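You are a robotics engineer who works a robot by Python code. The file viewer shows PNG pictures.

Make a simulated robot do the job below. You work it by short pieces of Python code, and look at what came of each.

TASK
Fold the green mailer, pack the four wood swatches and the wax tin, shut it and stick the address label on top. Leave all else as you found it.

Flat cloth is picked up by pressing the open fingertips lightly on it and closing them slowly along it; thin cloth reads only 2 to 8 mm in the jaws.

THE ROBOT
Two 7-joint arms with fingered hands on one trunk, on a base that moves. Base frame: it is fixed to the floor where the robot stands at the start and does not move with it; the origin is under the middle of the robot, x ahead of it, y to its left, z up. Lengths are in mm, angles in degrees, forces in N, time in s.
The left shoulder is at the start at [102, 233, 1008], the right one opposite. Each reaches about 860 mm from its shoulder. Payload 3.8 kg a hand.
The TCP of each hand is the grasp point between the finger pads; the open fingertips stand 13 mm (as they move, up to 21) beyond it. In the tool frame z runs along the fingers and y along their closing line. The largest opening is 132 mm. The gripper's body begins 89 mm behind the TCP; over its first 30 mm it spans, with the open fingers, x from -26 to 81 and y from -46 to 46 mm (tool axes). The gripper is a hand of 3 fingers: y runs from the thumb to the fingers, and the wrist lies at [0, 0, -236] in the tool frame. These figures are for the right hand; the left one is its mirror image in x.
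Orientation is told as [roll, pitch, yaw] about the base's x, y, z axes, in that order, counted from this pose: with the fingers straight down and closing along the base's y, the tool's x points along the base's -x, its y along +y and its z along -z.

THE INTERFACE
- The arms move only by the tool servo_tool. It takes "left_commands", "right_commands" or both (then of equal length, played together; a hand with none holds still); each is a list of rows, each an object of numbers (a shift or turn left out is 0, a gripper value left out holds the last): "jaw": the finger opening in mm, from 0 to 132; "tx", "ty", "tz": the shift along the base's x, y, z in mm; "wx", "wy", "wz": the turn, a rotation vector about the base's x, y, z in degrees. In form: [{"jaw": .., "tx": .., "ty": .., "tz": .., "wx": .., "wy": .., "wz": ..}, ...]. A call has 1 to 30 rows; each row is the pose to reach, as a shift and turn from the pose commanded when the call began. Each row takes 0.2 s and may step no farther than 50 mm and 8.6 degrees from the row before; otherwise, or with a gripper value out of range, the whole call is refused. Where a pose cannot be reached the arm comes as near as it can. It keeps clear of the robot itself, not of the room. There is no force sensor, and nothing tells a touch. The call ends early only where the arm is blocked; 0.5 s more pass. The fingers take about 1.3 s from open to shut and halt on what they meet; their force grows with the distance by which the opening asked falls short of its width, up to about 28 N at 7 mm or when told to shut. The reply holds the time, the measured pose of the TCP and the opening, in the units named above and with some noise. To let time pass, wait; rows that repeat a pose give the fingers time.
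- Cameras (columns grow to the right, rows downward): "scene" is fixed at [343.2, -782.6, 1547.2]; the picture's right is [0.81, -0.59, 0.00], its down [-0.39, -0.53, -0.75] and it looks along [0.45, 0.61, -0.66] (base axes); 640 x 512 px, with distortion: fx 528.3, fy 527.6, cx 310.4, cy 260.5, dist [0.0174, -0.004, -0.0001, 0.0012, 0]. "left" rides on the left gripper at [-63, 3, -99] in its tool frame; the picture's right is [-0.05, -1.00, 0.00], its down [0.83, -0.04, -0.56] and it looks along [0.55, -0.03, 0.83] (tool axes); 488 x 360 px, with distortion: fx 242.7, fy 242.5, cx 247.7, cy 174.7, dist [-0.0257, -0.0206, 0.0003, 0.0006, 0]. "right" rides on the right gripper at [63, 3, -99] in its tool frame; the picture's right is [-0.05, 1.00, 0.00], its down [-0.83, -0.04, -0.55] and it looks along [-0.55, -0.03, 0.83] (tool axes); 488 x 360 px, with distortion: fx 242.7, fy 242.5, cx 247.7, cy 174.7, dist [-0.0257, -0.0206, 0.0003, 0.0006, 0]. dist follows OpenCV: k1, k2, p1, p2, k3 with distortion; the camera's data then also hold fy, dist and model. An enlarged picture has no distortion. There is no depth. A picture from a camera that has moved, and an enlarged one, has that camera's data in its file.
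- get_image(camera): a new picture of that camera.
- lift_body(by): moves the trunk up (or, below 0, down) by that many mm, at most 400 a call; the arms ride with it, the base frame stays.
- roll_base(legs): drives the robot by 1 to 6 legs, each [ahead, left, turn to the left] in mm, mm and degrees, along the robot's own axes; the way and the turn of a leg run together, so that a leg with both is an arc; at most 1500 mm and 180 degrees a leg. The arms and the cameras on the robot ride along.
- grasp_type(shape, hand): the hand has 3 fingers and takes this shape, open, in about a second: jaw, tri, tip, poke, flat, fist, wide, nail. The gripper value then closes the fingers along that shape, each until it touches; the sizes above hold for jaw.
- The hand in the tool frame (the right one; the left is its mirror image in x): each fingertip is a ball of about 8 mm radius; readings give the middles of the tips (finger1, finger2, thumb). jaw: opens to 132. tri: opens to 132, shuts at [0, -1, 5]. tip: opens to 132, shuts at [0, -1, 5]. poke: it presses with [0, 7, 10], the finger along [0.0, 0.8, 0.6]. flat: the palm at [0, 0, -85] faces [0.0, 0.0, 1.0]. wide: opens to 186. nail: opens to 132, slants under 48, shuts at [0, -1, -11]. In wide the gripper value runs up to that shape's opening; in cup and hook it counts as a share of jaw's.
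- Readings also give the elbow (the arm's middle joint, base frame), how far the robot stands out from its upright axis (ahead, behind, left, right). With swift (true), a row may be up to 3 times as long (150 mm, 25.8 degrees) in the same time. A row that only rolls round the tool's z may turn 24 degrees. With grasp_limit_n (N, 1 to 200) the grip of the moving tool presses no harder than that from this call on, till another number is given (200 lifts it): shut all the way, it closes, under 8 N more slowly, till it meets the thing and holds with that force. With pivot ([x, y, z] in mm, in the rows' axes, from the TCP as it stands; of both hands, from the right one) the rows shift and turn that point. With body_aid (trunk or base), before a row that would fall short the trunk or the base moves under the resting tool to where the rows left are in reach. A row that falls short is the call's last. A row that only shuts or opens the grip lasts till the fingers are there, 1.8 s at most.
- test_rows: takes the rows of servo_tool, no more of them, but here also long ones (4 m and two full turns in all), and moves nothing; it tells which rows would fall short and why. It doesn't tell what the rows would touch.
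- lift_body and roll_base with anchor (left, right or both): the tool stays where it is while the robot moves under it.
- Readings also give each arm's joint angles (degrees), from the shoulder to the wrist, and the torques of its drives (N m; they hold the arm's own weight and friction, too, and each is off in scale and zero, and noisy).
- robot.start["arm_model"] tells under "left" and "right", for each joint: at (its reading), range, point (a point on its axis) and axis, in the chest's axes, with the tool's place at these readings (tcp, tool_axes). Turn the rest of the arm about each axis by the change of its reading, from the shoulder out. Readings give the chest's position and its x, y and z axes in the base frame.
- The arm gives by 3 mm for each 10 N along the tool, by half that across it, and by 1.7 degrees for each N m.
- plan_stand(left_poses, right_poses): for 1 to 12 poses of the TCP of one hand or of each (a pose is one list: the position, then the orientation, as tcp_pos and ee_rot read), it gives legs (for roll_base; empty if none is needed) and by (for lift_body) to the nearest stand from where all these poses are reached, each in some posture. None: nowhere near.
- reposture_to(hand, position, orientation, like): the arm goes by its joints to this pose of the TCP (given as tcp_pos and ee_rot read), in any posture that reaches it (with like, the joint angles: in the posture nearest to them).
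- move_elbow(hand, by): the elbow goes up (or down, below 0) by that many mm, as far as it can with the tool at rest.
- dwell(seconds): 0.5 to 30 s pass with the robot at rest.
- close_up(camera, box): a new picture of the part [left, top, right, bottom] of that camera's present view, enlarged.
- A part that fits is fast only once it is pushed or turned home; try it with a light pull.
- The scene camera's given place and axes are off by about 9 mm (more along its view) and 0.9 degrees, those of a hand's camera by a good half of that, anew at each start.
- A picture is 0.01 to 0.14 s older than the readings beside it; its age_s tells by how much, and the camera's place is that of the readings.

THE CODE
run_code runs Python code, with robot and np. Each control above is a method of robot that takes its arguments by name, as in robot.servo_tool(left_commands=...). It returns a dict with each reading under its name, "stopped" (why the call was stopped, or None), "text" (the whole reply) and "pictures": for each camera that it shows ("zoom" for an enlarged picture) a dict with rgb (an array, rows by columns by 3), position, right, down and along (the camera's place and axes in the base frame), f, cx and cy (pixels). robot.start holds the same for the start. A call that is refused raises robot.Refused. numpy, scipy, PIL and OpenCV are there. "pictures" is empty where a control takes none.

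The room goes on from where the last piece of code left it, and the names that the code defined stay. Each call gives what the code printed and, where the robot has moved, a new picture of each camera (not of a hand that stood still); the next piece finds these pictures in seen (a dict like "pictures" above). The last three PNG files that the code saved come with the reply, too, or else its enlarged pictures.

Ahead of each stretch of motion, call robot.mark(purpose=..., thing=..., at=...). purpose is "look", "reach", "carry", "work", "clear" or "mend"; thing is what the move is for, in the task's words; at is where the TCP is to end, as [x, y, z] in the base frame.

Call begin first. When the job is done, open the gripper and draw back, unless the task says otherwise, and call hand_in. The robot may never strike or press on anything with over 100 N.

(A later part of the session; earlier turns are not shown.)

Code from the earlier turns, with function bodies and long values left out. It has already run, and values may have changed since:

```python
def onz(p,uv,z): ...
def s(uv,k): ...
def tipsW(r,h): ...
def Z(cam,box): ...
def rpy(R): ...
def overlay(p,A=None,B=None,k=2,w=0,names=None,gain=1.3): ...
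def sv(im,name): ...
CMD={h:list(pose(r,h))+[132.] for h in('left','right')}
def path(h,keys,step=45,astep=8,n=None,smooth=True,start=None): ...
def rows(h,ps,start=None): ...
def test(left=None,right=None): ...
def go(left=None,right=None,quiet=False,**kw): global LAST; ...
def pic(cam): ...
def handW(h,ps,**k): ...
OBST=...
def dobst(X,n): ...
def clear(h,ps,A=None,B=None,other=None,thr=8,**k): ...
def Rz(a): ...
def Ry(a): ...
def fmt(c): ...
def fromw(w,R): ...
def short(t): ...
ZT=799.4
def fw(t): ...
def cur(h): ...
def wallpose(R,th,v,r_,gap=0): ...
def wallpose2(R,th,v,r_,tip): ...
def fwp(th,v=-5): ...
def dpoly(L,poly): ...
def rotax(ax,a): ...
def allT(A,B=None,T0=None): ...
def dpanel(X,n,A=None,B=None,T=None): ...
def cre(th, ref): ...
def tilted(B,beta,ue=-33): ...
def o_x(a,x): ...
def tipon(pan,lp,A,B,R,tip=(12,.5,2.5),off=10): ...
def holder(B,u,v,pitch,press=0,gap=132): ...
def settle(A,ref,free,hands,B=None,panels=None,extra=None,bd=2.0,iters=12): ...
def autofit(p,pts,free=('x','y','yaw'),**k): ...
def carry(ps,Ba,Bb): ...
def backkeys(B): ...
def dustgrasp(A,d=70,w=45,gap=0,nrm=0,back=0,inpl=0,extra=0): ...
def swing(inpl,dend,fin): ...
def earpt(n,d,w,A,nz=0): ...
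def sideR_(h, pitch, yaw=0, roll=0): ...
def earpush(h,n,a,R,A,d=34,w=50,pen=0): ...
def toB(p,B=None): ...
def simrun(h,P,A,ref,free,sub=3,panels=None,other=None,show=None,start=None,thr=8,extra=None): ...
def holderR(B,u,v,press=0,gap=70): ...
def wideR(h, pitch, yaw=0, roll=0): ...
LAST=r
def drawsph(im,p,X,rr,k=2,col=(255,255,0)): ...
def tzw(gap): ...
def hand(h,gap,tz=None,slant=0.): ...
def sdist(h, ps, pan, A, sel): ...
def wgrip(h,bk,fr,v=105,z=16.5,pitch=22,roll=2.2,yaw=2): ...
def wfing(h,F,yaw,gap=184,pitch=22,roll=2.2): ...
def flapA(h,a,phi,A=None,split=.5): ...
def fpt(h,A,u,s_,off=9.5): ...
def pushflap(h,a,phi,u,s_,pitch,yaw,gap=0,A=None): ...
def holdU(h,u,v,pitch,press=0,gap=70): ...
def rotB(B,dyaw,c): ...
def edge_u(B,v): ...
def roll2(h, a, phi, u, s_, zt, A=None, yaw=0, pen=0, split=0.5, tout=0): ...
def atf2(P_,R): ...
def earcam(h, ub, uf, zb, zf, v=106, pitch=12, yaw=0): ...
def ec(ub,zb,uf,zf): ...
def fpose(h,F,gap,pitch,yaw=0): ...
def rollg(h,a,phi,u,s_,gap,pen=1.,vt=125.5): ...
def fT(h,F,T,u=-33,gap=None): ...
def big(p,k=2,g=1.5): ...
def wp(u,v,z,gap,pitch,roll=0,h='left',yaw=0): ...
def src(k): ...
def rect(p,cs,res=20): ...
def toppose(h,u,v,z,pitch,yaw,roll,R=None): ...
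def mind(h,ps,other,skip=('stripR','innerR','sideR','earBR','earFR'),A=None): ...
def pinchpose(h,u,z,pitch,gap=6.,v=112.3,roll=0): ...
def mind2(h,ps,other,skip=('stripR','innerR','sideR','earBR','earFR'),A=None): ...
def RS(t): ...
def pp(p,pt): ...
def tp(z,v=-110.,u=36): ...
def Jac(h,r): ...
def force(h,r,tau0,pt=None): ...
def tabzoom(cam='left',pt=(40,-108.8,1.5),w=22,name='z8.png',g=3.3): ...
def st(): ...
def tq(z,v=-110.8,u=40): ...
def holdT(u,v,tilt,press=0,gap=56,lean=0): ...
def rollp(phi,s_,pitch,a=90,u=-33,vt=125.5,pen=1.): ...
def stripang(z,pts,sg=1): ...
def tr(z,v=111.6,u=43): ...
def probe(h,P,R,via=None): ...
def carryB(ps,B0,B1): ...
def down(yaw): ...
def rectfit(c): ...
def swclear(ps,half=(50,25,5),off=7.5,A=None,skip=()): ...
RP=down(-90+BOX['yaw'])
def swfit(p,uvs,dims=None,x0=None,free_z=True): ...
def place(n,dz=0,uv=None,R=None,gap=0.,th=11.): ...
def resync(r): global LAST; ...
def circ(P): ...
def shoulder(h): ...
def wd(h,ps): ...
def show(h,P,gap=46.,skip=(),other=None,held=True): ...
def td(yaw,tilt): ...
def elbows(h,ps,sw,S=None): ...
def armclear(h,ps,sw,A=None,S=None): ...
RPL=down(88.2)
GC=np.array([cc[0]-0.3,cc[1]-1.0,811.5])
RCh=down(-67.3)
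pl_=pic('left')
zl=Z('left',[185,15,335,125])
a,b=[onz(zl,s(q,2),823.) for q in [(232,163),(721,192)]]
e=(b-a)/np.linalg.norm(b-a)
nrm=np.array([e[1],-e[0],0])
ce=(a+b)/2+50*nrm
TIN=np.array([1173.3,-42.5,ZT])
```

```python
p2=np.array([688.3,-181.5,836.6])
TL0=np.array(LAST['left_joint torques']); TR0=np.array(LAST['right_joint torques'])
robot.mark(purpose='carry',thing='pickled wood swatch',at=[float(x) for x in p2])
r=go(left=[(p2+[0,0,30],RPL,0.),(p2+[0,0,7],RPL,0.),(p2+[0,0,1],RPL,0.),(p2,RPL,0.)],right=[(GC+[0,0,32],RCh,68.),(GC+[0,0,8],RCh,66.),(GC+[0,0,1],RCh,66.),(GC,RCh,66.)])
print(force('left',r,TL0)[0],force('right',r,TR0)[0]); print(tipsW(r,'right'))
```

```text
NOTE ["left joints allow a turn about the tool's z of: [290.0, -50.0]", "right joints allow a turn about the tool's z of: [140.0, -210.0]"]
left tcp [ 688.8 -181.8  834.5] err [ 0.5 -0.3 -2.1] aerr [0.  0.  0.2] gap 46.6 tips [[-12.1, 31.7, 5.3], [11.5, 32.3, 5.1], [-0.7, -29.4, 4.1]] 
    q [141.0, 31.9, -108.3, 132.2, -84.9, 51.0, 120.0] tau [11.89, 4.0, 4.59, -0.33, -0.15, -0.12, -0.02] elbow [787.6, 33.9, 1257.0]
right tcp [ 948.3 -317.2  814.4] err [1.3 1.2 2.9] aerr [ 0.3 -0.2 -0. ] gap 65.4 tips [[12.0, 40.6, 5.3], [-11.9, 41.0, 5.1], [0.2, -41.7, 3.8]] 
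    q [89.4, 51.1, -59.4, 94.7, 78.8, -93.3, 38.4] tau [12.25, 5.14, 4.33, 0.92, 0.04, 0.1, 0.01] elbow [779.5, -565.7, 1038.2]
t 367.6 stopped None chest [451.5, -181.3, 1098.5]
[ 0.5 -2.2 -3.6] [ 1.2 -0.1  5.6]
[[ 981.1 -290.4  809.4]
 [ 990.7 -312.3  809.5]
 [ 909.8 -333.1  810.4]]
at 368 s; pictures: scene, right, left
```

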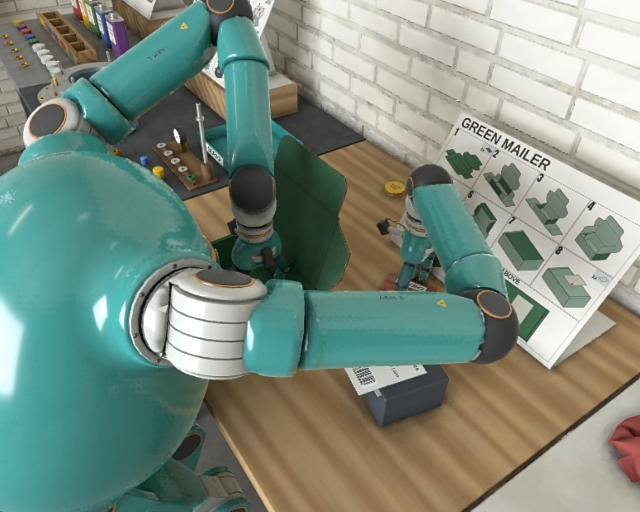

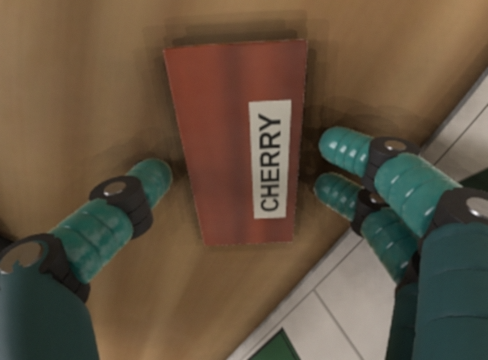

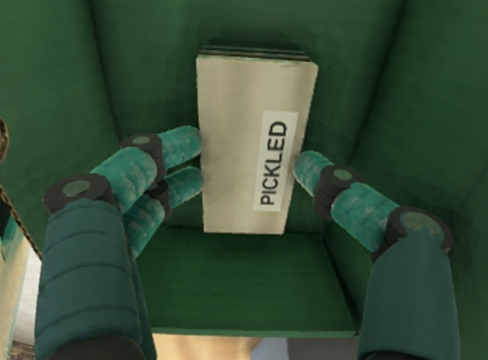

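```python
zl=Z('left',[180,25,335,100]); sv(big(zl,2,1.5),'a.png')
BASE=np.array([416.8,-181.0,0]); TURN=-12.
RT=Rz(-8)@Ry(-5)@Rz(8)@down(172)
HT=TIN+[-8,2,78]
HT0=BASE+Rz(-TURN)@(HT-BASE); RT0=Rz(-TURN)@RT; print(HT0,rpy(RT0))
keys=[((p2[0],p2[1],875),RPL,62),((p2[0]-5,p2[1]+16,918),td(88.2,4),64),((657,-100,950),td(88.2,15),66),((658,-20,965),td(89,21),68),((696,70,962),td(94,18),70),((800,115,945),td(112,7),72),((950,125,915),td(146,0),74),(HT0,RT0,76)]
PO=path('left',keys,start=(p2,RPL,60.)); show('left',PO,held=False)
print(short(test(left=PO)))
```

```text
[1119.7  112.1  877.4] [   0.    5. -176.]
0 [ 688. -181.  880.] [ 0.  0. 88.] wd 303  [(21.7, 'lid/th.7'), (26.3, 'back/th.1')] 
1 [ 683. -164.  919.] [ 4.  0. 88.] wd 300  [(35.1, 'lid/th.7'), (46.3, 'back/thtip')] 
2 [ 665. -130.  940.] [11.  0. 88.] wd 285  [(52.9, 'lid/th.7'), (62.0, 'front/f1tip')] 
3 [657. -89. 953.] [16.  0. 88.] wd 274  [(61.0, 'lid/th.7'), (70.2, 'stripL/thtip')] 
4 [657. -45. 963.] [19.  0. 89.] wd 268  [(47.6, 'dustL/th.7'), (60.5, 'stripL/thtip')] 
5 [660.  -2. 965.] [20.  0. 90.] wd 263  [(22.9, 'dustL/th.7'), (68.4, 'stripL/thtip')] 
6 [677.  42. 964.] [19. -1. 92.] wd 268  [(34.7, 'dustL/th.7'), (96.3, 'sideL/thtip')] 
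7 [700.  74. 962.] [17. -1. 95.] wd 285  [(64.2, 'dustL/th.8'), (111.6, 'lid/backbox')] 
8 [735.  95. 956.] [ 13.  -2. 101.] wd 306  [(76.0, 'dustL/backbox'), (118.2, 'lid/backbox')] 
9 [778. 111. 949.] [  9.  -3. 108.] wd 333  [(73.3, 'dustL/f2.1'), (123.5, 'lid/backbox')] 
10 [815. 117. 942.] [  6.  -3. 115.] wd 358  [(66.6, 'dustL/f2.7'), (123.2, 'lid/f2.7')] 
11 [850. 120. 936.] [  4.  -2. 123.] wd 385  [(74.4, 'dustL/f2.7'), (117.0, 'lid/f2.7')] 
12 [882. 123. 929.] [  3.  -2. 130.] wd 410  [(96.2, 'dustL/f2.7'), (120.9, 'lid/f2.7')] 
13 [915. 124. 922.] [  1.  -1. 138.] wd 435  [(120.7, 'dustL/f1.7'), (135.2, 'lid/f2.7')] 
14 [948. 125. 915.] [  0.  -0. 146.] wd 461  [(147.7, 'dustL/f1.7'), (155.5, 'lid/f1.7')] 
15 [982. 125. 908.] [ -0.   1. 153.] wd 490  [(176.7, 'dustL/f1.7'), (178.2, 'lid/f1.7')] 
16 [1016.  123.  901.] [ -0.   2. 161.] wd 519  [(206.3, 'dustL/f1.7'), (206.3, 'tuck/body')] 
17 [1051.  120.  893.] [ -0.   3. 169.] wd 548  [(224.2, 'dustL/cam'), (226.6, 'lid/cam')] 
18 [1085.  117.  885.] [ -0.   4. 176.] wd 577  [(241.0, 'lid/cam'), (241.5, 'dustL/cam')] 
19 [1120.  112.  877.] [   0.    5. -176.] wd 607  [(259.7, 'tuck/cam'), (259.8, 'lid/cam')] 
every row is in reach
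at 368 s; pictures: scene, a.png
```

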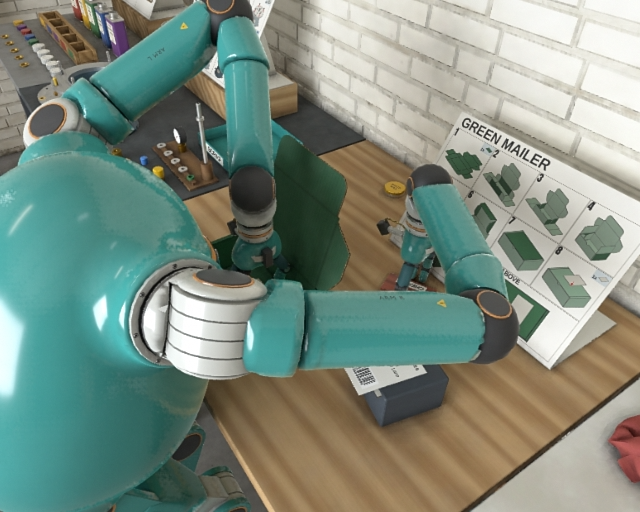

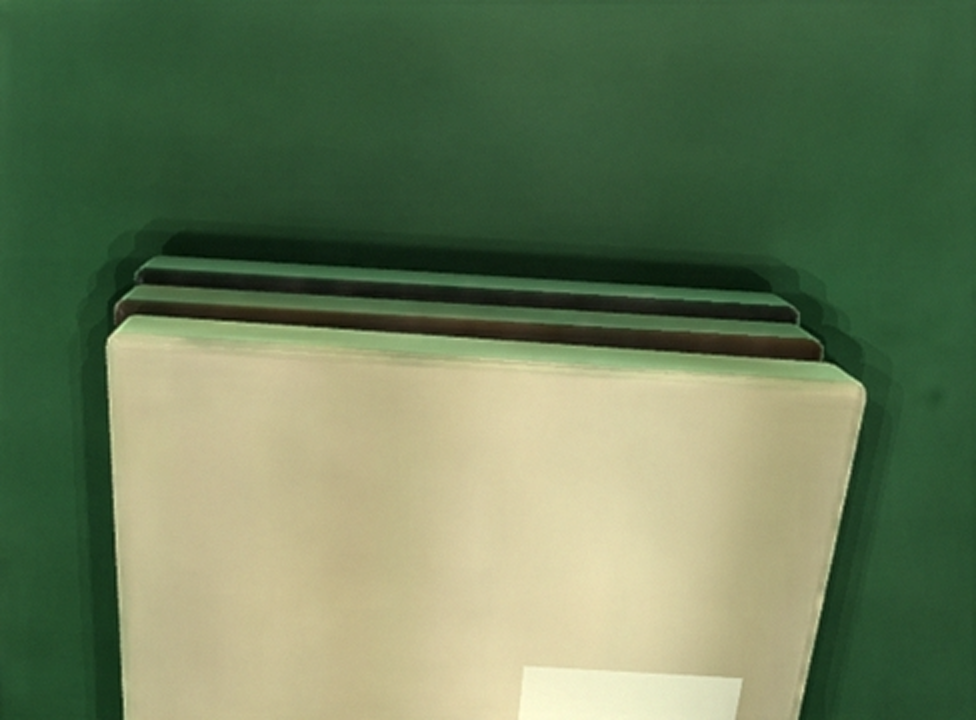

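```python
LL=[(p2,RPL,60.)]+PO
robot.mark(purpose='reach',thing='wax tin',at=[float(x) for x in HT0])
r=go(left=LL,right=[(GC,RCh,66.)]*(len(LL)-4)+[(GC,RCh,0.)]*4,grasp_limit_n=8)
print(force('right',r,TR0)[0]); print(tipsW(r,'right'))
zr=Z('right',[120,25,360,260]); sv(big(zr,2,1.4),'b.png')
```

```text
NOTE ["left joints allow a turn about the tool's z of: [280.0, -70.0]", "right joints allow a turn about the tool's z of: [140.0, -210.0]"]
left tcp [1120.5  111.7  873.4] err [ 0.8 -0.4 -4. ] aerr [-0.   0.3  0.2] gap 73.3 tips [[-12.1, 44.8, 4.9], [12.4, 45.3, 4.8], [0.1, -46.1, 4.1]] 
    q [116.4, 46.4, -104.5, 36.7, -63.7, 76.7, 105.8] tau [19.67, 4.08, 3.11, -2.38, -0.12, -0.18, 0.03] elbow [805.6, 144.6, 1142.5]
right tcp [ 948.4 -318.7  814.8] err [ 1.4 -0.3  3.3] aerr [ 0.1 -0.2  0. ] gap 46.8 tips [[11.7, 32.4, 5.3], [-12.2, 32.1, 5.1], [0.3, -32.7, 5.4]] 
    q [89.6, 51.0, -59.4, 94.6, 78.8, -93.6, 38.5] tau [12.16, 4.5, 3.84, 0.61, 0.0, 0.05, -0.05] elbow [779.7, -565.7, 1033.9]
t 373.1 stopped None chest [451.7, -181.5, 1098.2]
[ 0.5 -1.   7. ]
[[ 973.8 -295.4  809.6]
 [ 982.7 -317.6  809.8]
 [ 918.1 -331.   809.3]]
at 373 s; pictures: scene, right, left, b.png
```

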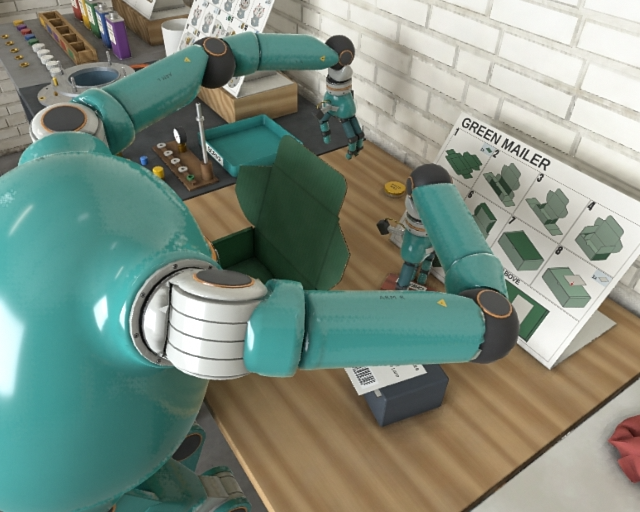

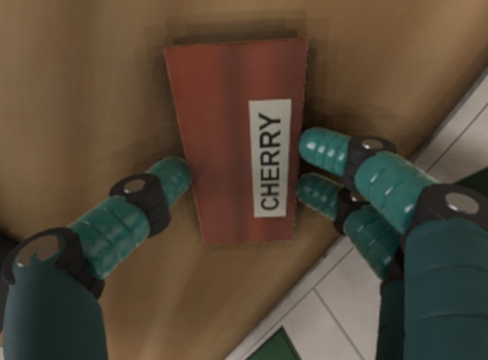

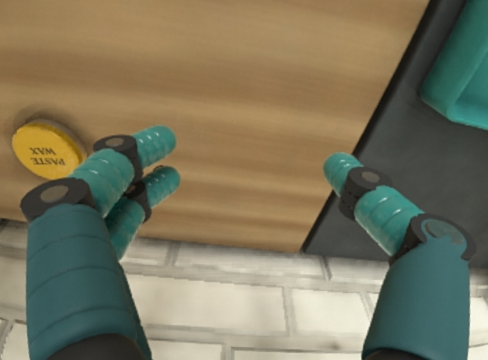

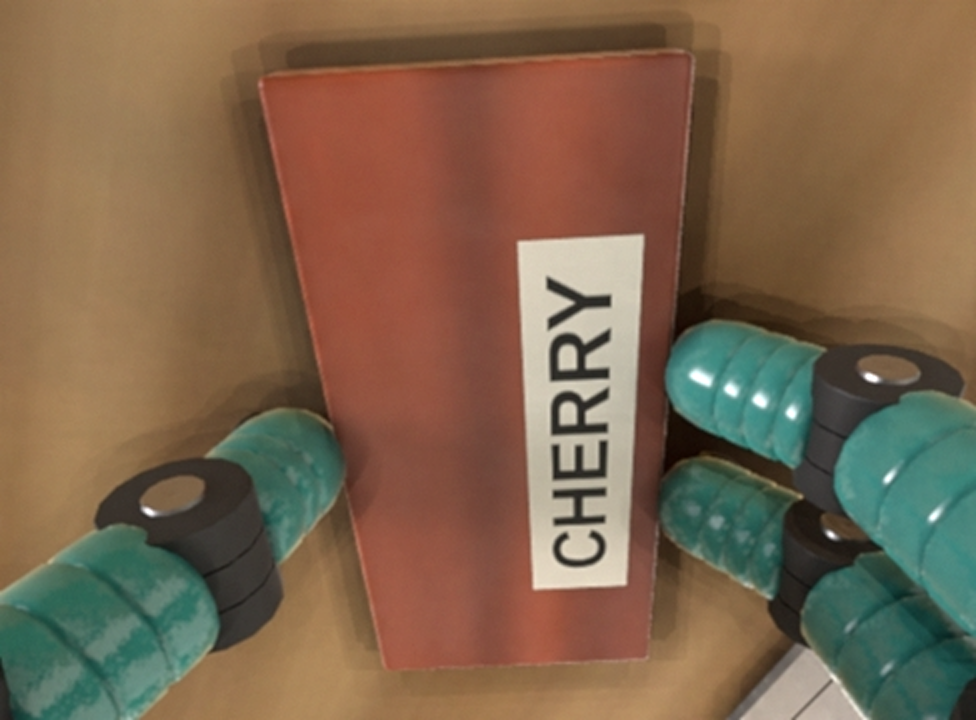

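```python
G2=GC+[0,0,2.6]
p3=np.array([688.,-182.,845.])
keys=[(G2+[-4,-4,48],RCh,0),((918,-375,905),td(-71,0),0),((850,-440,932),td(-78,2),0),((755,-455,948),td(-84,9),0),((690,-380,955),td(-88,16),0),((669,-280,944),td(-90,15),0),((p3[0]-5,p3[1]-18,918),td(-91.3,4),0),((p3[0],p3[1],893),RP,0)]
PCC=[(G2,RCh,0.),(G2+[0,0,3],RCh,0.)]+path('right',keys,start=(G2+[0,0,3],RCh,0.))
show('right',PCC[2:]); print(short(test(right=PCC)))
robot.mark(purpose='carry',thing='cherry wood swatch',at=[float(x) for x in p3])
r=go(right=PCC,grasp_limit_n=9)
pr_=pic('right'); sv(big(pr_,2,1.6),'a.png'); zr=Z('right',[170,10,320,120]); sv(big(zr,2,1.6),'b.png')
```

```text
0 [ 943. -322.  860.] [  0.   0. -67.] wd 457 [(44, 'table')] [(94.5, 'tuck/wrist'), (103.4, 'lid/cam')] 
1 [ 932. -346.  889.] [  0.   0. -69.] wd 442 [(73, 'table')] [(89.4, 'tuck/cam'), (90.0, 'lid/cam')] 
2 [ 914. -381.  908.] [ -0.   0. -72.] wd 421 [(60, 'disp')] [(85.6, 'tuck/cam'), (87.9, 'lid/cam')] 
3 [ 887. -414.  921.] [ -1.   0. -75.] wd 398 [(36, 'disp')] [(85.6, 'dustR/cam'), (93.2, 'tuck/cam')] 
4 [ 854. -439.  931.] [ -2.   0. -78.] wd 371 [(38, 'disp')] [(79.2, 'dustR/cam'), (104.1, 'tuck/cam')] 
5 [ 814. -448.  939.] [ -5.   1. -80.] wd 346 [(43, 'disp')] [(73.4, 'dustR/cam'), (110.5, 'tuck/cam')] 
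6 [ 771. -454.  946.] [ -8.   1. -83.] wd 318 [(47, 'label')] [(75.7, 'dustR/cam'), (119.8, 'lid/cam')] 
7 [ 736. -448.  950.] [-11.   1. -85.] wd 296 [(50, 'label')] [(77.2, 'dustR/cam'), (122.3, 'lid/cam')] 
8 [ 706. -412.  954.] [-14.   1. -87.] wd 277 [(53, 'label')] [(69.4, 'dustR/f1.7'), (105.9, 'lid/cam')] 
9 [ 687. -372.  955.] [-16.   1. -88.] wd 272 [(53, 'label')] [(38.8, 'dustR/f1.7'), (91.9, 'lid/cam')] 
10 [ 676. -332.  952.] [-16.   0. -89.] wd 269 [(54, 'label')] [(27.3, 'dustR/f1.7'), (72.2, 'lid/f1.7')] 
11 [ 669. -290.  946.] [-15.   0. -90.] wd 277 [(48, 'stripR')] [(34.5, 'dustR/f2.7'), (50.0, 'stripR/f1tip')] 
12 [ 672. -248.  937.] [-11.  -0. -90.] wd 287 [(41, 'stripR')] [(42.3, 'stripR/f2tip'), (43.8, 'innerR/f2tip')] 
13 [ 681. -208.  923.] [ -5.  -0. -91.] wd 300 [(29, 'stripR')] [(40.2, 'lid/f2.7'), (46.7, 'innerR/f2tip')] 
14 [ 688. -182.  893.] [  0.   0. -92.] wd 305 [(25, 'innerR')] [(30.5, 'lid/f1.7'), (36.8, 'back/f1tip')] 
every row is in reach
NOTE ["right joints allow a turn about the tool's z of: [50.0, -80.0]"]
right tcp [ 688.2 -181.2  893.6] err [0.2 0.8 0.6] aerr [-0.2 -0.1  0. ] gap 45.2 tips [[12.7, 30.4, 5.4], [-12.3, 31.0, 4.8], [0.3, -31.1, 4.0]] 
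    q [109.7, 34.7, -68.2, 132.9, 93.4, -94.2, 123.8] tau [12.5, 3.61, 5.79, 0.01, -0.15, 0.14, -0.07] elbow [818.4, -447.4, 1107.4]
t 377.1 stopped None chest [451.8, -181.7, 1098.9]
at 377 s; pictures: scene, right, a.png, b.png
```

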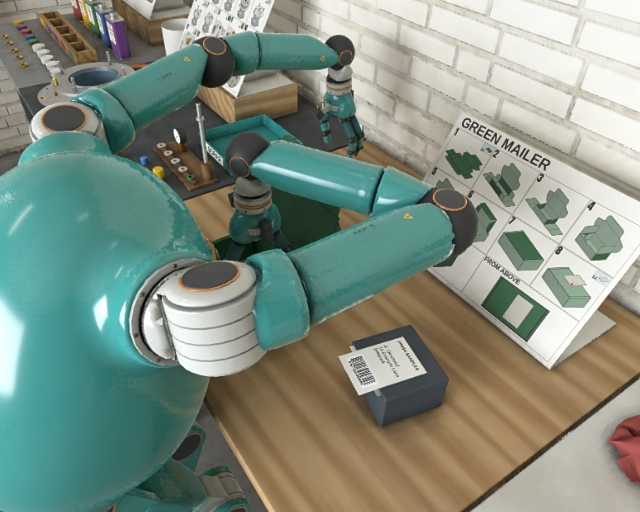

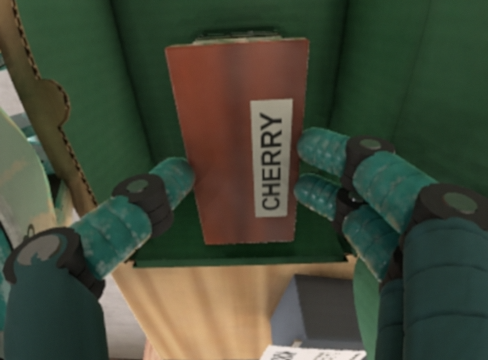

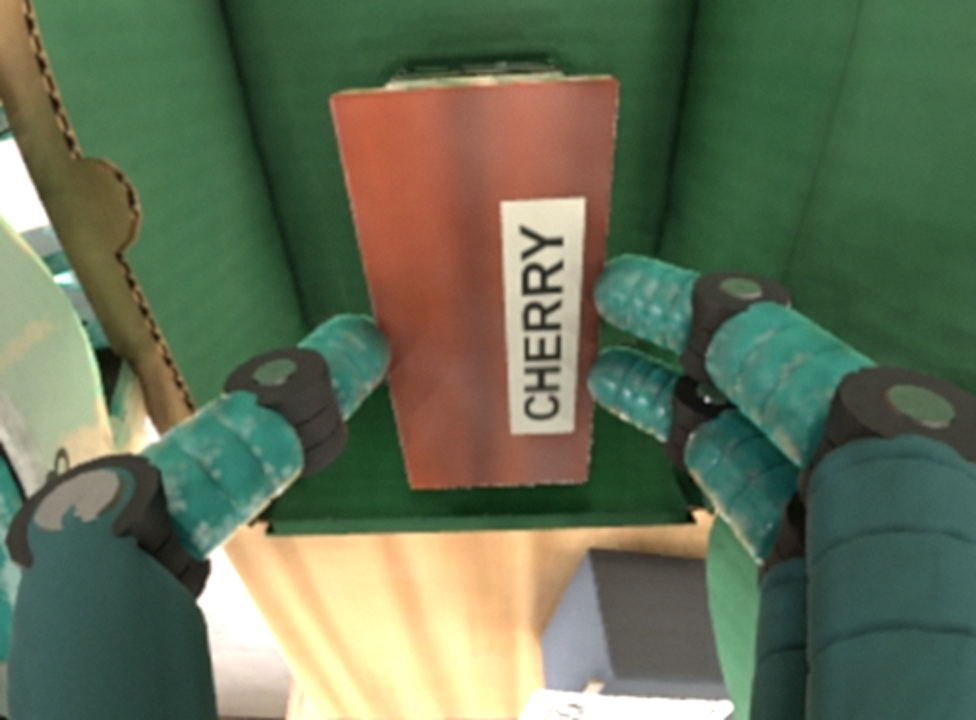

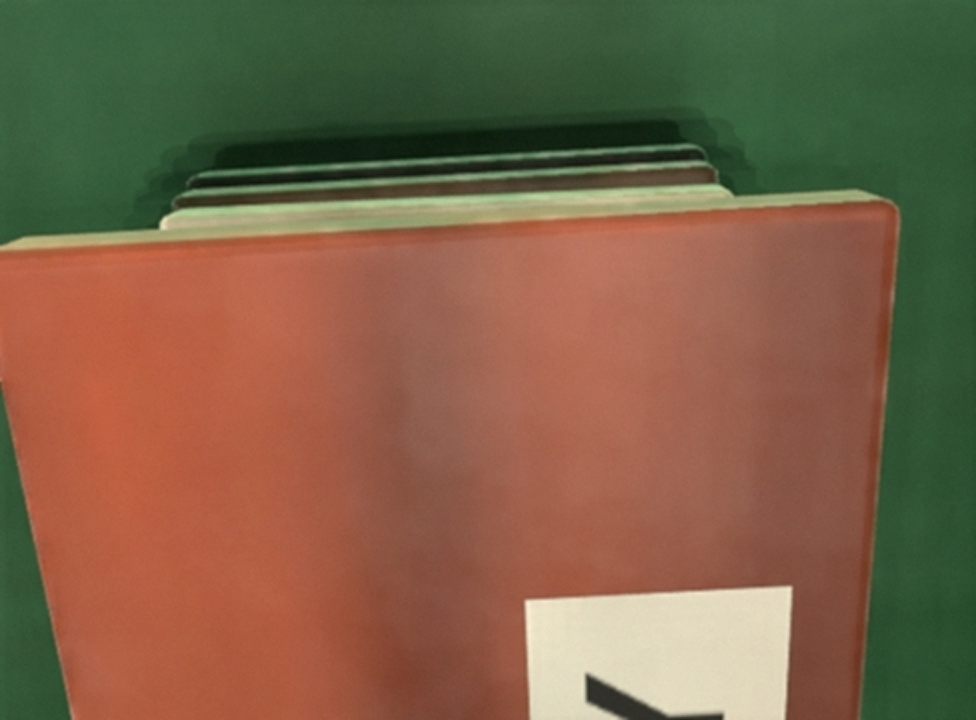

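```python
a,b=[onz(zr,s(q,2),831.) for q in [(159,222),(735,195)]]
e=(b-a)/np.linalg.norm(b-a); nrm=np.array([e[1],-e[0],0]); ce=(a+b)/2+50*nrm; print(np.linalg.norm(a-b),np.degrees(np.arctan2(e[1],e[0])),'pickled centre',ce)
xc=swfit(pr_,[s(q,2) for q in [(331,97),(618,79),(588,482),(412,489)]],(100,50),[686,-182,890,-92,0,0])
d=ce-xc[:3]; d[2]=0; print(d)
p3=np.array([CMD['right'][0][0],CMD['right'][0][1],843.6])+np.clip(d,-5,5); print(p3)
TR0=np.array(LAST['right_joint torques'])
r=go(right=[(p3+[0,0,20],RP,0.),(p3+[0,0,4],RP,0.),(p3,RP,0.)]); print(force('right',r,TR0)[0])
zr=Z('right',[150,10,330,110]); sv(big(zr,2,1.6),'b.png')
```

```text
50.2489671918374 -2.4074348057881676 pickled centre [ 685.9 -184.1  831. ]
x [ 687.8 -180.6  889.7  -91.8   -0.9   -0.3] res 0.24
[-1.9 -3.4  0. ]
[ 686.1 -185.4  843.6]
NOTE ["right joints allow a turn about the tool's z of: [50.0, -290.0]"]
right tcp [ 687.8 -185.5  844.5] err [ 1.7 -0.1  0.9] aerr [-0.2 -0.1  0.1] gap 45.2 tips [[12.7, 30.4, 5.4], [-12.3, 31.0, 4.8], [0.3, -31.1, 4.0]] 
    q [104.4, 34.1, -74.2, 133.5, 84.6, -92.1, 123.4] tau [12.57, 3.52, 5.52, 0.6, -0.05, 0.12, -0.04] elbow [818.0, -452.4, 1069.9]
t 378.0 stopped None chest [451.9, -181.4, 1098.9]
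[ 1.   1.  -0.8]
at 378 s; pictures: scene, right, b.png
```

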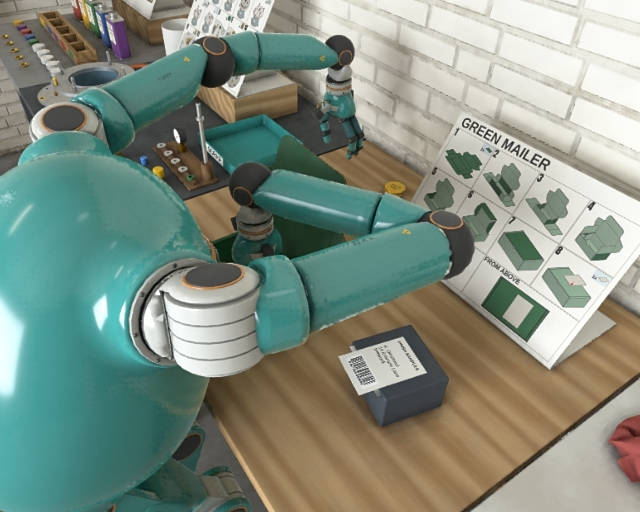

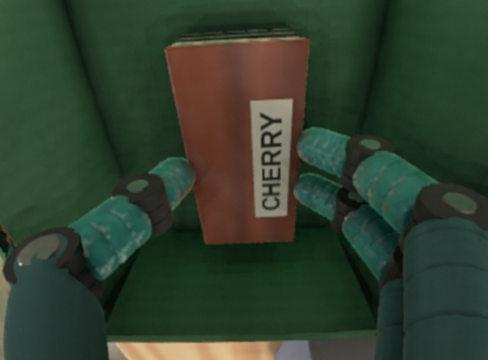

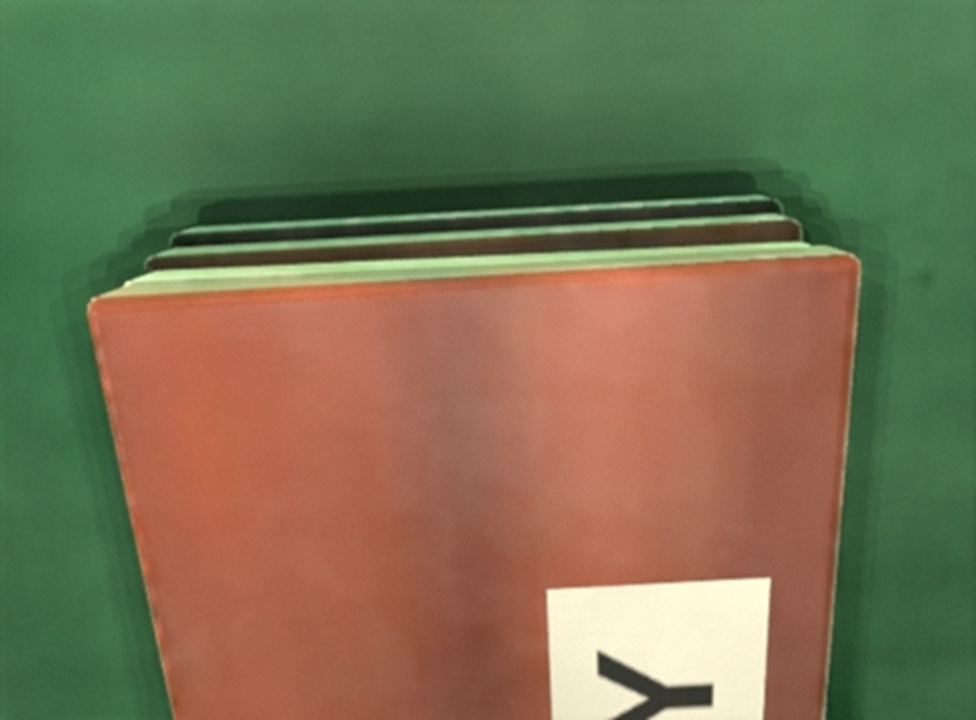

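```python
p3b=p3+[-0.8,0.5,-2.6]
r=go(right=[(p3b,RP,0.)],quiet=True)
robot.mark(purpose='clear',thing='cherry wood swatch',at=[680,-184,935])
r=go(right=[(p3b,RP,60.),(p3b+[0,0,40],RP,60.),(np.array([683,-184,918.]),RP,60.),(np.array([680,-184,935.]),RP,60.)])
pr_=pic('right'); sv(overlay(pr_,k=2,gain=1.5),'a.png')
# sweep of the base turn
for t in (-4,-8,-12):
    o=[]
    for h,g in(('left',74.),('right',60.)):
        ps=(BASE+Rz(t)@(CMD[h][0]-BASE),Rz(t)@CMD[h][1],g); E=BASE+Rz(t)@(np.array(LAST[h+'_elbow'])-BASE); S=BASE+Rz(t)@(shoulder(h)-BASE); Wr=ps[0]-236*ps[1][:,2]
        X=np.vstack([np.linspace(E,Wr,14),np.linspace(S,E,10)]); rr=np.r_[np.linspace(55,42,14),np.full(10,58)]
        o.append((h,ps[0].round().tolist(),mind2(h,ps,None,skip=())[:1],fmt(clear(h,ps)),min([(round(float((dpanel(X,n,None,None)-rr).min())),n) for n in ('lid','tuck','dustL','dustR')]+[(round(float((dobst(X,n)-rr).min())),n) for n in('card','rod')])))
    print(t,o)
```

```text
NOTE ["right joints allow a turn about the tool's z of: [50.0, -80.0]"]
NOTE ["right joints allow a turn about the tool's z of: [50.0, -300.0]"]
right tcp [ 681.2 -182.3  936.5] err [1.2 1.7 1.5] aerr [-0.1 -0.1  0.1] gap 59.6 tips [[11.7, 37.3, 5.1], [-12.2, 38.0, 5.3], [-0.1, -38.7, 3.9]] 
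    q [113.8, 35.0, -62.7, 133.0, 100.8, -96.4, 125.5] tau [12.96, 2.95, 5.45, -1.16, 0.04, -0.05, -0.07] elbow [821.8, -443.3, 1134.4]
t 380.7 stopped None chest [451.8, -181.4, 1098.9]
-4 [('left', [1138.0, 62.0, 877.0], [(252.6, 'tuck/cam')], '', (109, 'dustL')), ('right', [679.0, -202.0, 935.0], [(47.1, 'lid/f1.7')], '', (97, 'tuck'))]
-8 [('left', [1154.0, 11.0, 877.0], [(250.7, 'tuck/cam')], '', (94, 'dustL')), ('right', [677.0, -221.0, 935.0], [(48.1, 'lid/f1.7')], '', (112, 'tuck'))]
-12 [('left', [1165.0, -40.0, 877.0], [(254.1, 'tuck/cam')], '', (73, 'tuck')), ('right', [674.0, -239.0, 935.0], [(45.8, 'stripR/f2tip')], '', (126, 'tuck'))]
at 381 s; pictures: scene, right, a.png
```

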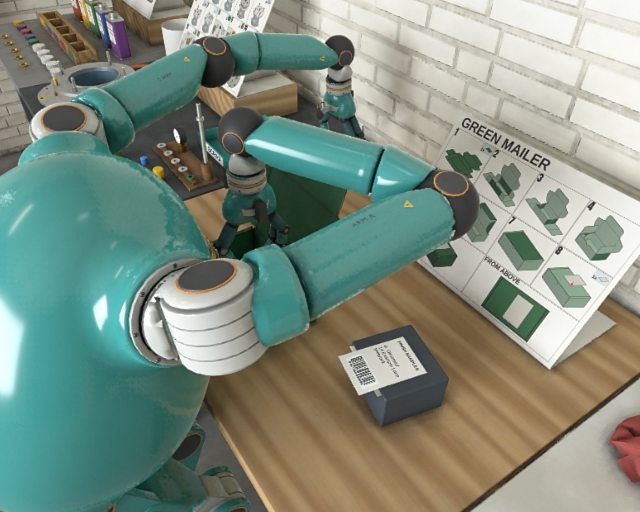

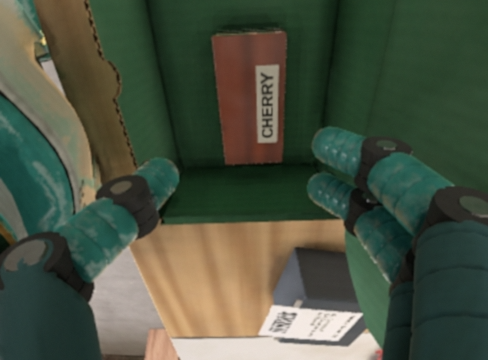

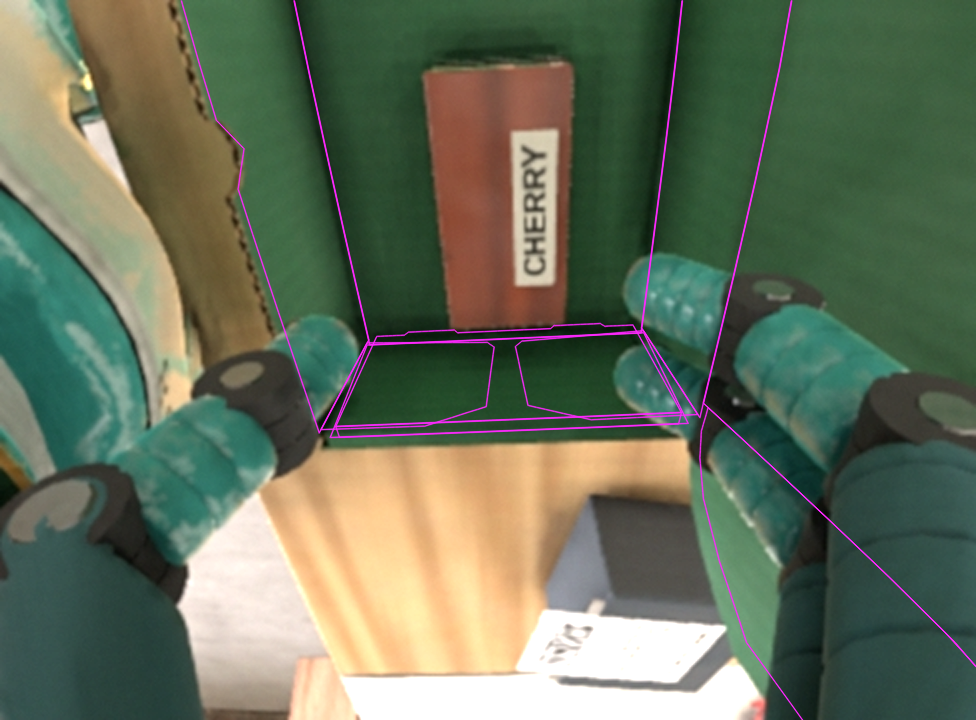

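```python
robot.mark(purpose='reach',thing='wax tin',at=[float(x) for x in HT])
old={h:(np.array(LAST[h+'_tcp_pos'])-CMD[h][0]) for h in CMD}; print(old)
r=robot.roll_base(legs=[[0,0,-12]]); resync(r); print(r['text'])
zt=Z('left',[180,40,340,160]); sv(big(zt,2,1.2),'a.png')
```

```text
{'left': array([ 0.9,  1. , -2.2]), 'right': array([1.2, 1.7, 1.5])}
time: 381.9
left_tcp_pos: [1166.6, -42.1, 873.3]
left_ee_rot: [-0.2, 4.8, 171.8]
left_finger_gap: 73.3
left_shape: wide
left_fingertips: [[-12.1, 44.8, 4.9], [12.4, 45.3, 4.8], [0.1, -46.1, 4.1]]
left_joint angles: [116.4, 46.6, -104.6, 37.2, -63.9, 76.4, 106.0]
left_joint torques: [19.3, 4.3, 4.15, -2.46, -0.05, -0.27, 0.0]
left_elbow: [865.8, 53.1, 1145.0]
right_tcp_pos: [673.9, -239.0, 935.8]
right_ee_rot: [0.1, -0.1, -103.9]
right_finger_gap: 59.6
right_shape: jaw
right_fingertips: [[11.7, 37.3, 5.1], [-12.2, 38.0, 5.3], [-0.1, -38.7, 3.9]]
right_joint angles: [113.7, 35.0, -62.7, 132.9, 100.7, -96.4, 125.5]
right_joint torques: [13.03, 3.11, 5.16, -1.07, -0.01, -0.03, -0.01]
right_elbow: [754.7, -523.6, 1136.4]
trunk travel left (down, up): [-398.0, 84.0]
robot x, y, heading: [421.4, -180.5, -11.9]
stands out: [733.0, 280.0, 397.0, 336.0]
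chest position: [450.4, -188.9, 1098.8]
chest axes: [[0.8926, -0.1905, -0.4086], [0.2086, 0.978, -0.0003], [0.3997, -0.0849, 0.9127]]
at 382 s; pictures: scene, right, left, a.png
```

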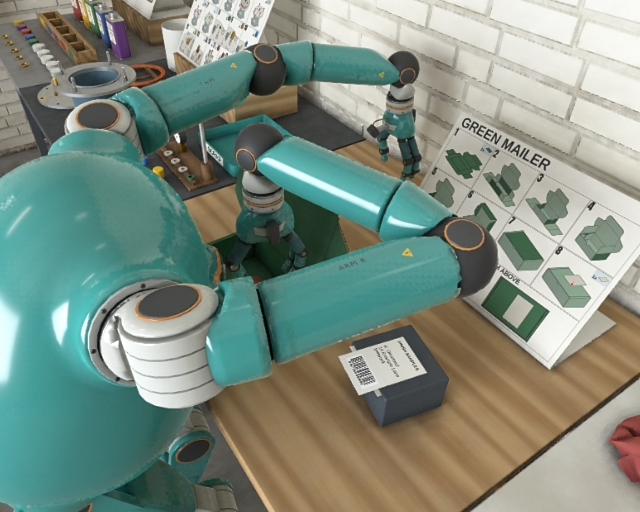

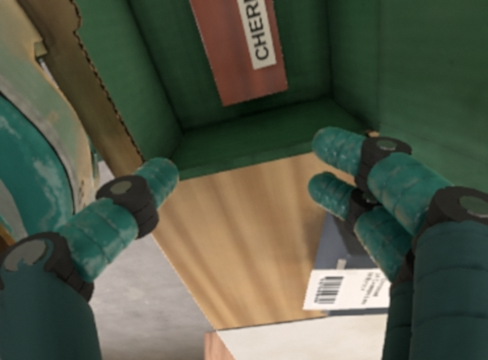

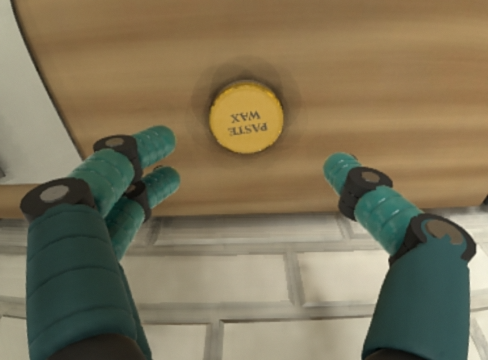

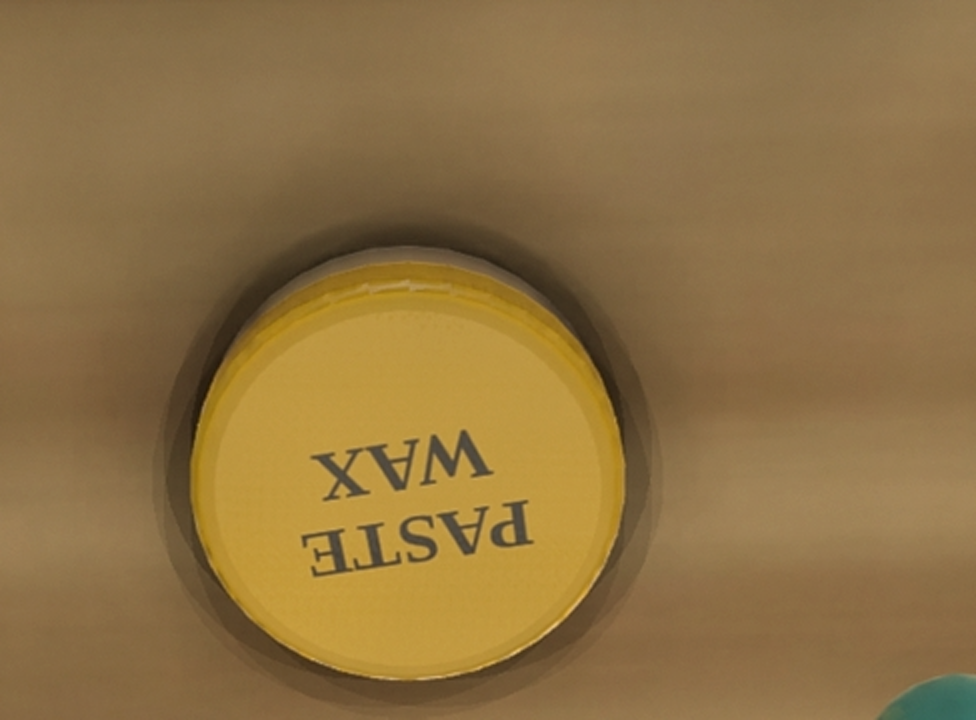

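```python
top=[(191,480),(212,390),(280,315),(400,283),(520,305),(600,380),(626,475),(590,590),(510,660),(410,681),(300,657),(220,580)]
for h_ in (14,15,16): print(h_,circ([onz(zt,s(q,2),ZT+h_) for q in top]))
print('bottom',circ([onz(zt,s(q,2),ZT) for q in [(260,305),(320,262),(400,245),(480,260),(550,305)]]))
c,_,_=circ([onz(zt,s(q,2),ZT+15) for q in top]); TIN=np.array([c[0],c[1],ZT])
RT=CMD['left'][1].copy()
OBST.pop('tin',None)
GT=TIN+[0,0,16.0]-RT[:,2]*[1,1,0]*5
DT=path('left',[(GT+[-1,0,24],RT,74.),(GT+[0,0,4],RT,72.)],n=2)+[(GT,RT,72.)]
print(GT,[round(wd('left',p)) for p in DT],short(test(left=DT)))
print([(sw,)+armclear('left',DT[-1],sw) for sw in(0,10,20,30)], [(sw,elbows('left',cur('left'),sw)[0].round().tolist()) for sw in (10,20,30)])
```

```text
14 (array([1169.7,  -43.4]), np.float64(26.138381819206113), np.float64(0.333915043870757))
15 (array([1169.2,  -43.4]), np.float64(25.97038861586019), np.float64(0.3317689485918578))
16 (array([1168.7,  -43.4]), np.float64(25.80239541251286), np.float64(0.32962285331104724))
bottom (array([1169.2,  -43.8]), np.float64(24.888763694330663), np.float64(0.09162686131779196))
[1168.8  -43.4  815.4] [608, 611, 612] every row is in reach
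[(0, (44, 'dustL'), array([ 866.,   55., 1079.])), (10, (51, 'dustL'), array([ 867.,   54., 1089.])), (20, (53, 'tuck'), array([ 868.,   51., 1100.])), (30, (52, 'tuck'), array([ 868.,   46., 1109.]))] [(10, [866.0, 66.0, 1121.0]), (20, [866.0, 62.0, 1134.0]), (30, [865.0, 57.0, 1145.0])]
at 382 s; pictures: scene
```

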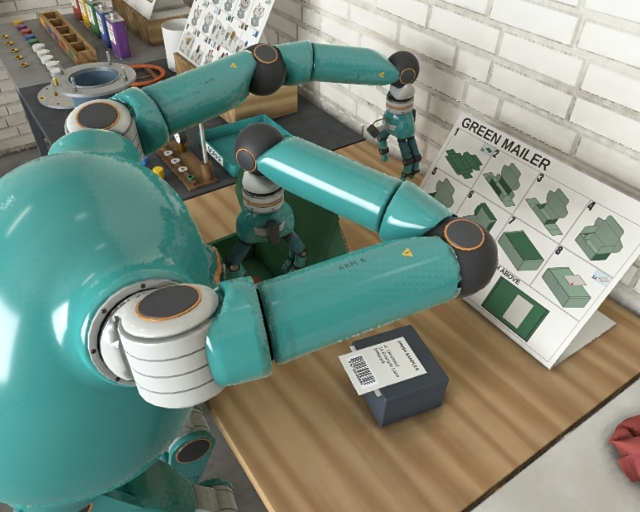

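```python
TL0=np.array(LAST['left_joint torques'])
robot.mark(purpose='reach',thing='wax tin',at=[float(x) for x in GT])
r=go(left=DT+[DT[-1],(GT,RT,0.)],grasp_limit_n=10); print(tipsW(r,'left'),force('left',r,TL0)[0])
zt=Z('left',[150,70,360,230]); sv(big(zt,2,1.2),'a.png')
```

```text
NOTE ["left joints allow a turn about the tool's z of: [270.0, -70.0]"]
left tcp [1169.4  -49.2  827.4] err [ 0.6 -5.8 12. ] aerr [-1.7  0.   0.2] gap 10.8 tips [[-11.9, 39.9, 3.4], [12.2, 6.2, 4.9], [0.2, -1.0, 3.5]] 
    q [111.0, 43.2, -103.1, 32.1, -63.1, 72.8, 103.5] tau [8.08, 2.81, -1.27, -0.38, -1.37, 0.26, -0.1] elbow [866.9, 44.3, 1109.7]
t 387.4 stopped None chest [450.8, -187.8, 1097.9]
[[1152.4  -87.2  824. ]
 [1181.   -57.2  823.7]
 [1170.   -48.4  823.9]] [-0.  -3.6 17.8]
at 387 s; pictures: scene, left, a.png
```

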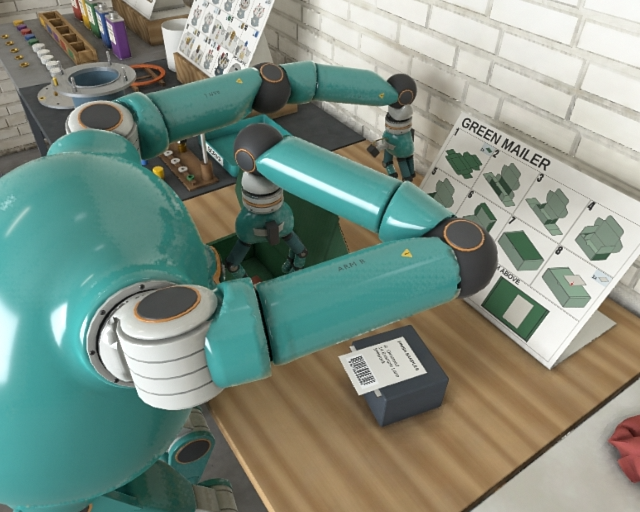

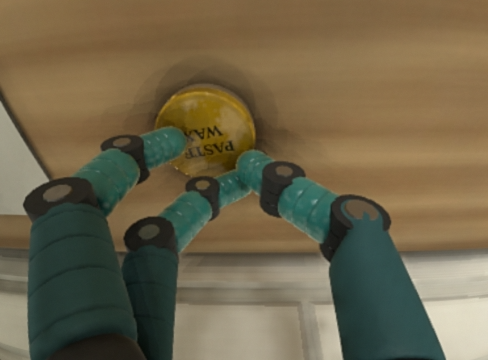

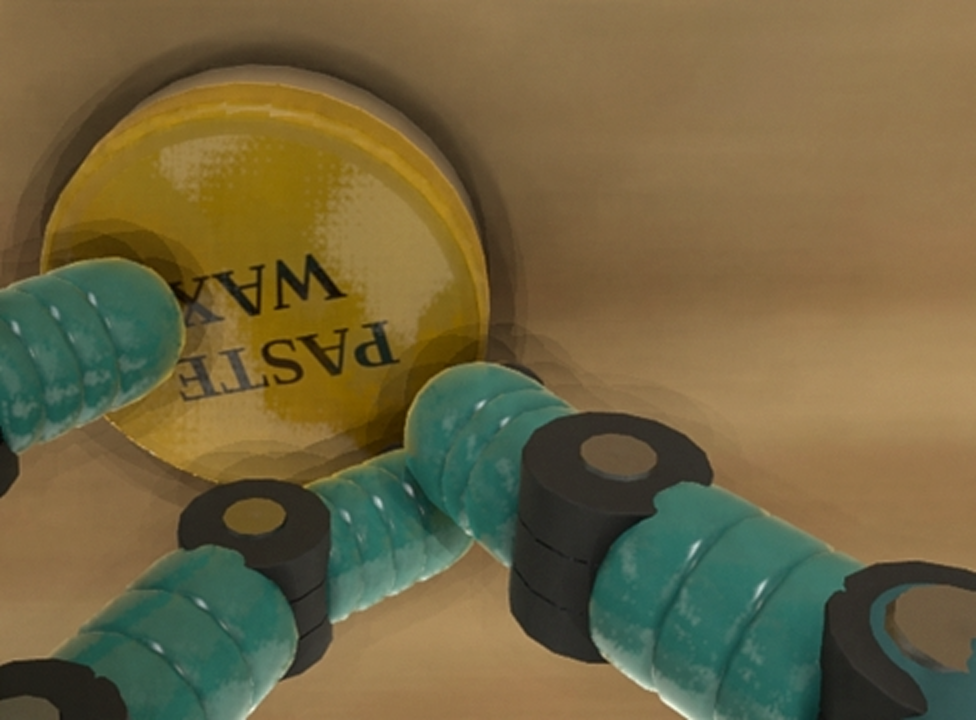

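```python
top=[(270,103),(350,122),(420,170),(470,250),(488,330),(130,140),(62,212),(42,262),(130,440),(200,480)]
c,R_,e=circ([onz(zt,s(q,2),ZT+15) for q in top]); print(c,R_,e)
TIN=np.array([c[0],c[1],ZT])
for hz in (840,):
    ps=(np.array([TIN[0],TIN[1],hz]),RT,72.); print(fmt(clear('left',ps)),wd('left',ps))
ps=(np.array([TIN[0],TIN[1],815]),RT,72.); print(fmt(clear('left',ps)),[(sw,)+armclear('left',ps,sw) for sw in(0,20,30)])
X,rr,nm=handW('left',ps); print((dobst(X,'card')-rr).min())
print(CMD['left'][0])
```

```text
[1156.5  -69.1] 25.694811397339457 0.6931338169117147
 600.650997043499
table/f1tip:1 [(0, (45, 'dustL'), array([ 867.,   60., 1077.])), (20, (58, 'tuck'), array([ 868.,   55., 1105.])), (30, (58, 'tuck'), array([ 869.,   49., 1118.]))]
62.78076793994185
[1168.8  -43.4  815.4]
at 387 s; pictures: none, as the robot has not moved
```

```python
GT=np.array([TIN[0]-0.4,TIN[1],811.5])
robot.mark(purpose='mend',thing='wax tin',at=[float(x) for x in GT])
r=go(left=[(np.array([1168.,-46,836]),RT,64.),(np.array([1163.,-56,838]),RT,78.),(GT+[0,0,20],RT,80.),(GT+[0,0,5],RT,80.),(GT,RT,80.)]); print(tipsW(r,'left'),force('left',r,TL0)[0])
zt=Z('left',[130,70,380,250]); sv(big(zt,2,1.2),'a.png')
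```

```text
NOTE ["left joints allow a turn about the tool's z of: [280.0, -60.0]"]
left tcp [1157.   -69.2  815.2] err [ 0.9 -0.1  3.7] aerr [-0.3 -0.2  0.2] gap 77.9 tips [[-11.7, 44.8, 5.3], [11.6, 47.3, 4.4], [-0.1, -49.4, 4.9]] 
    q [111.9, 44.0, -104.5, 40.1, -65.4, 70.0, 110.4] tau [16.21, 2.71, 3.18, -1.23, 0.08, -0.05, -0.09] elbow [868.2, 48.2, 1113.4]
t 389.0 stopped None chest [450.3, -189.5, 1098.8]
[[1139.7 -112.   809. ]
 [1162.2 -117.7  811.9]
 [1164.2  -20.3  810.2]] [0.9 0.7 5.2]
at 389 s; pictures: scene, left, a.png
```

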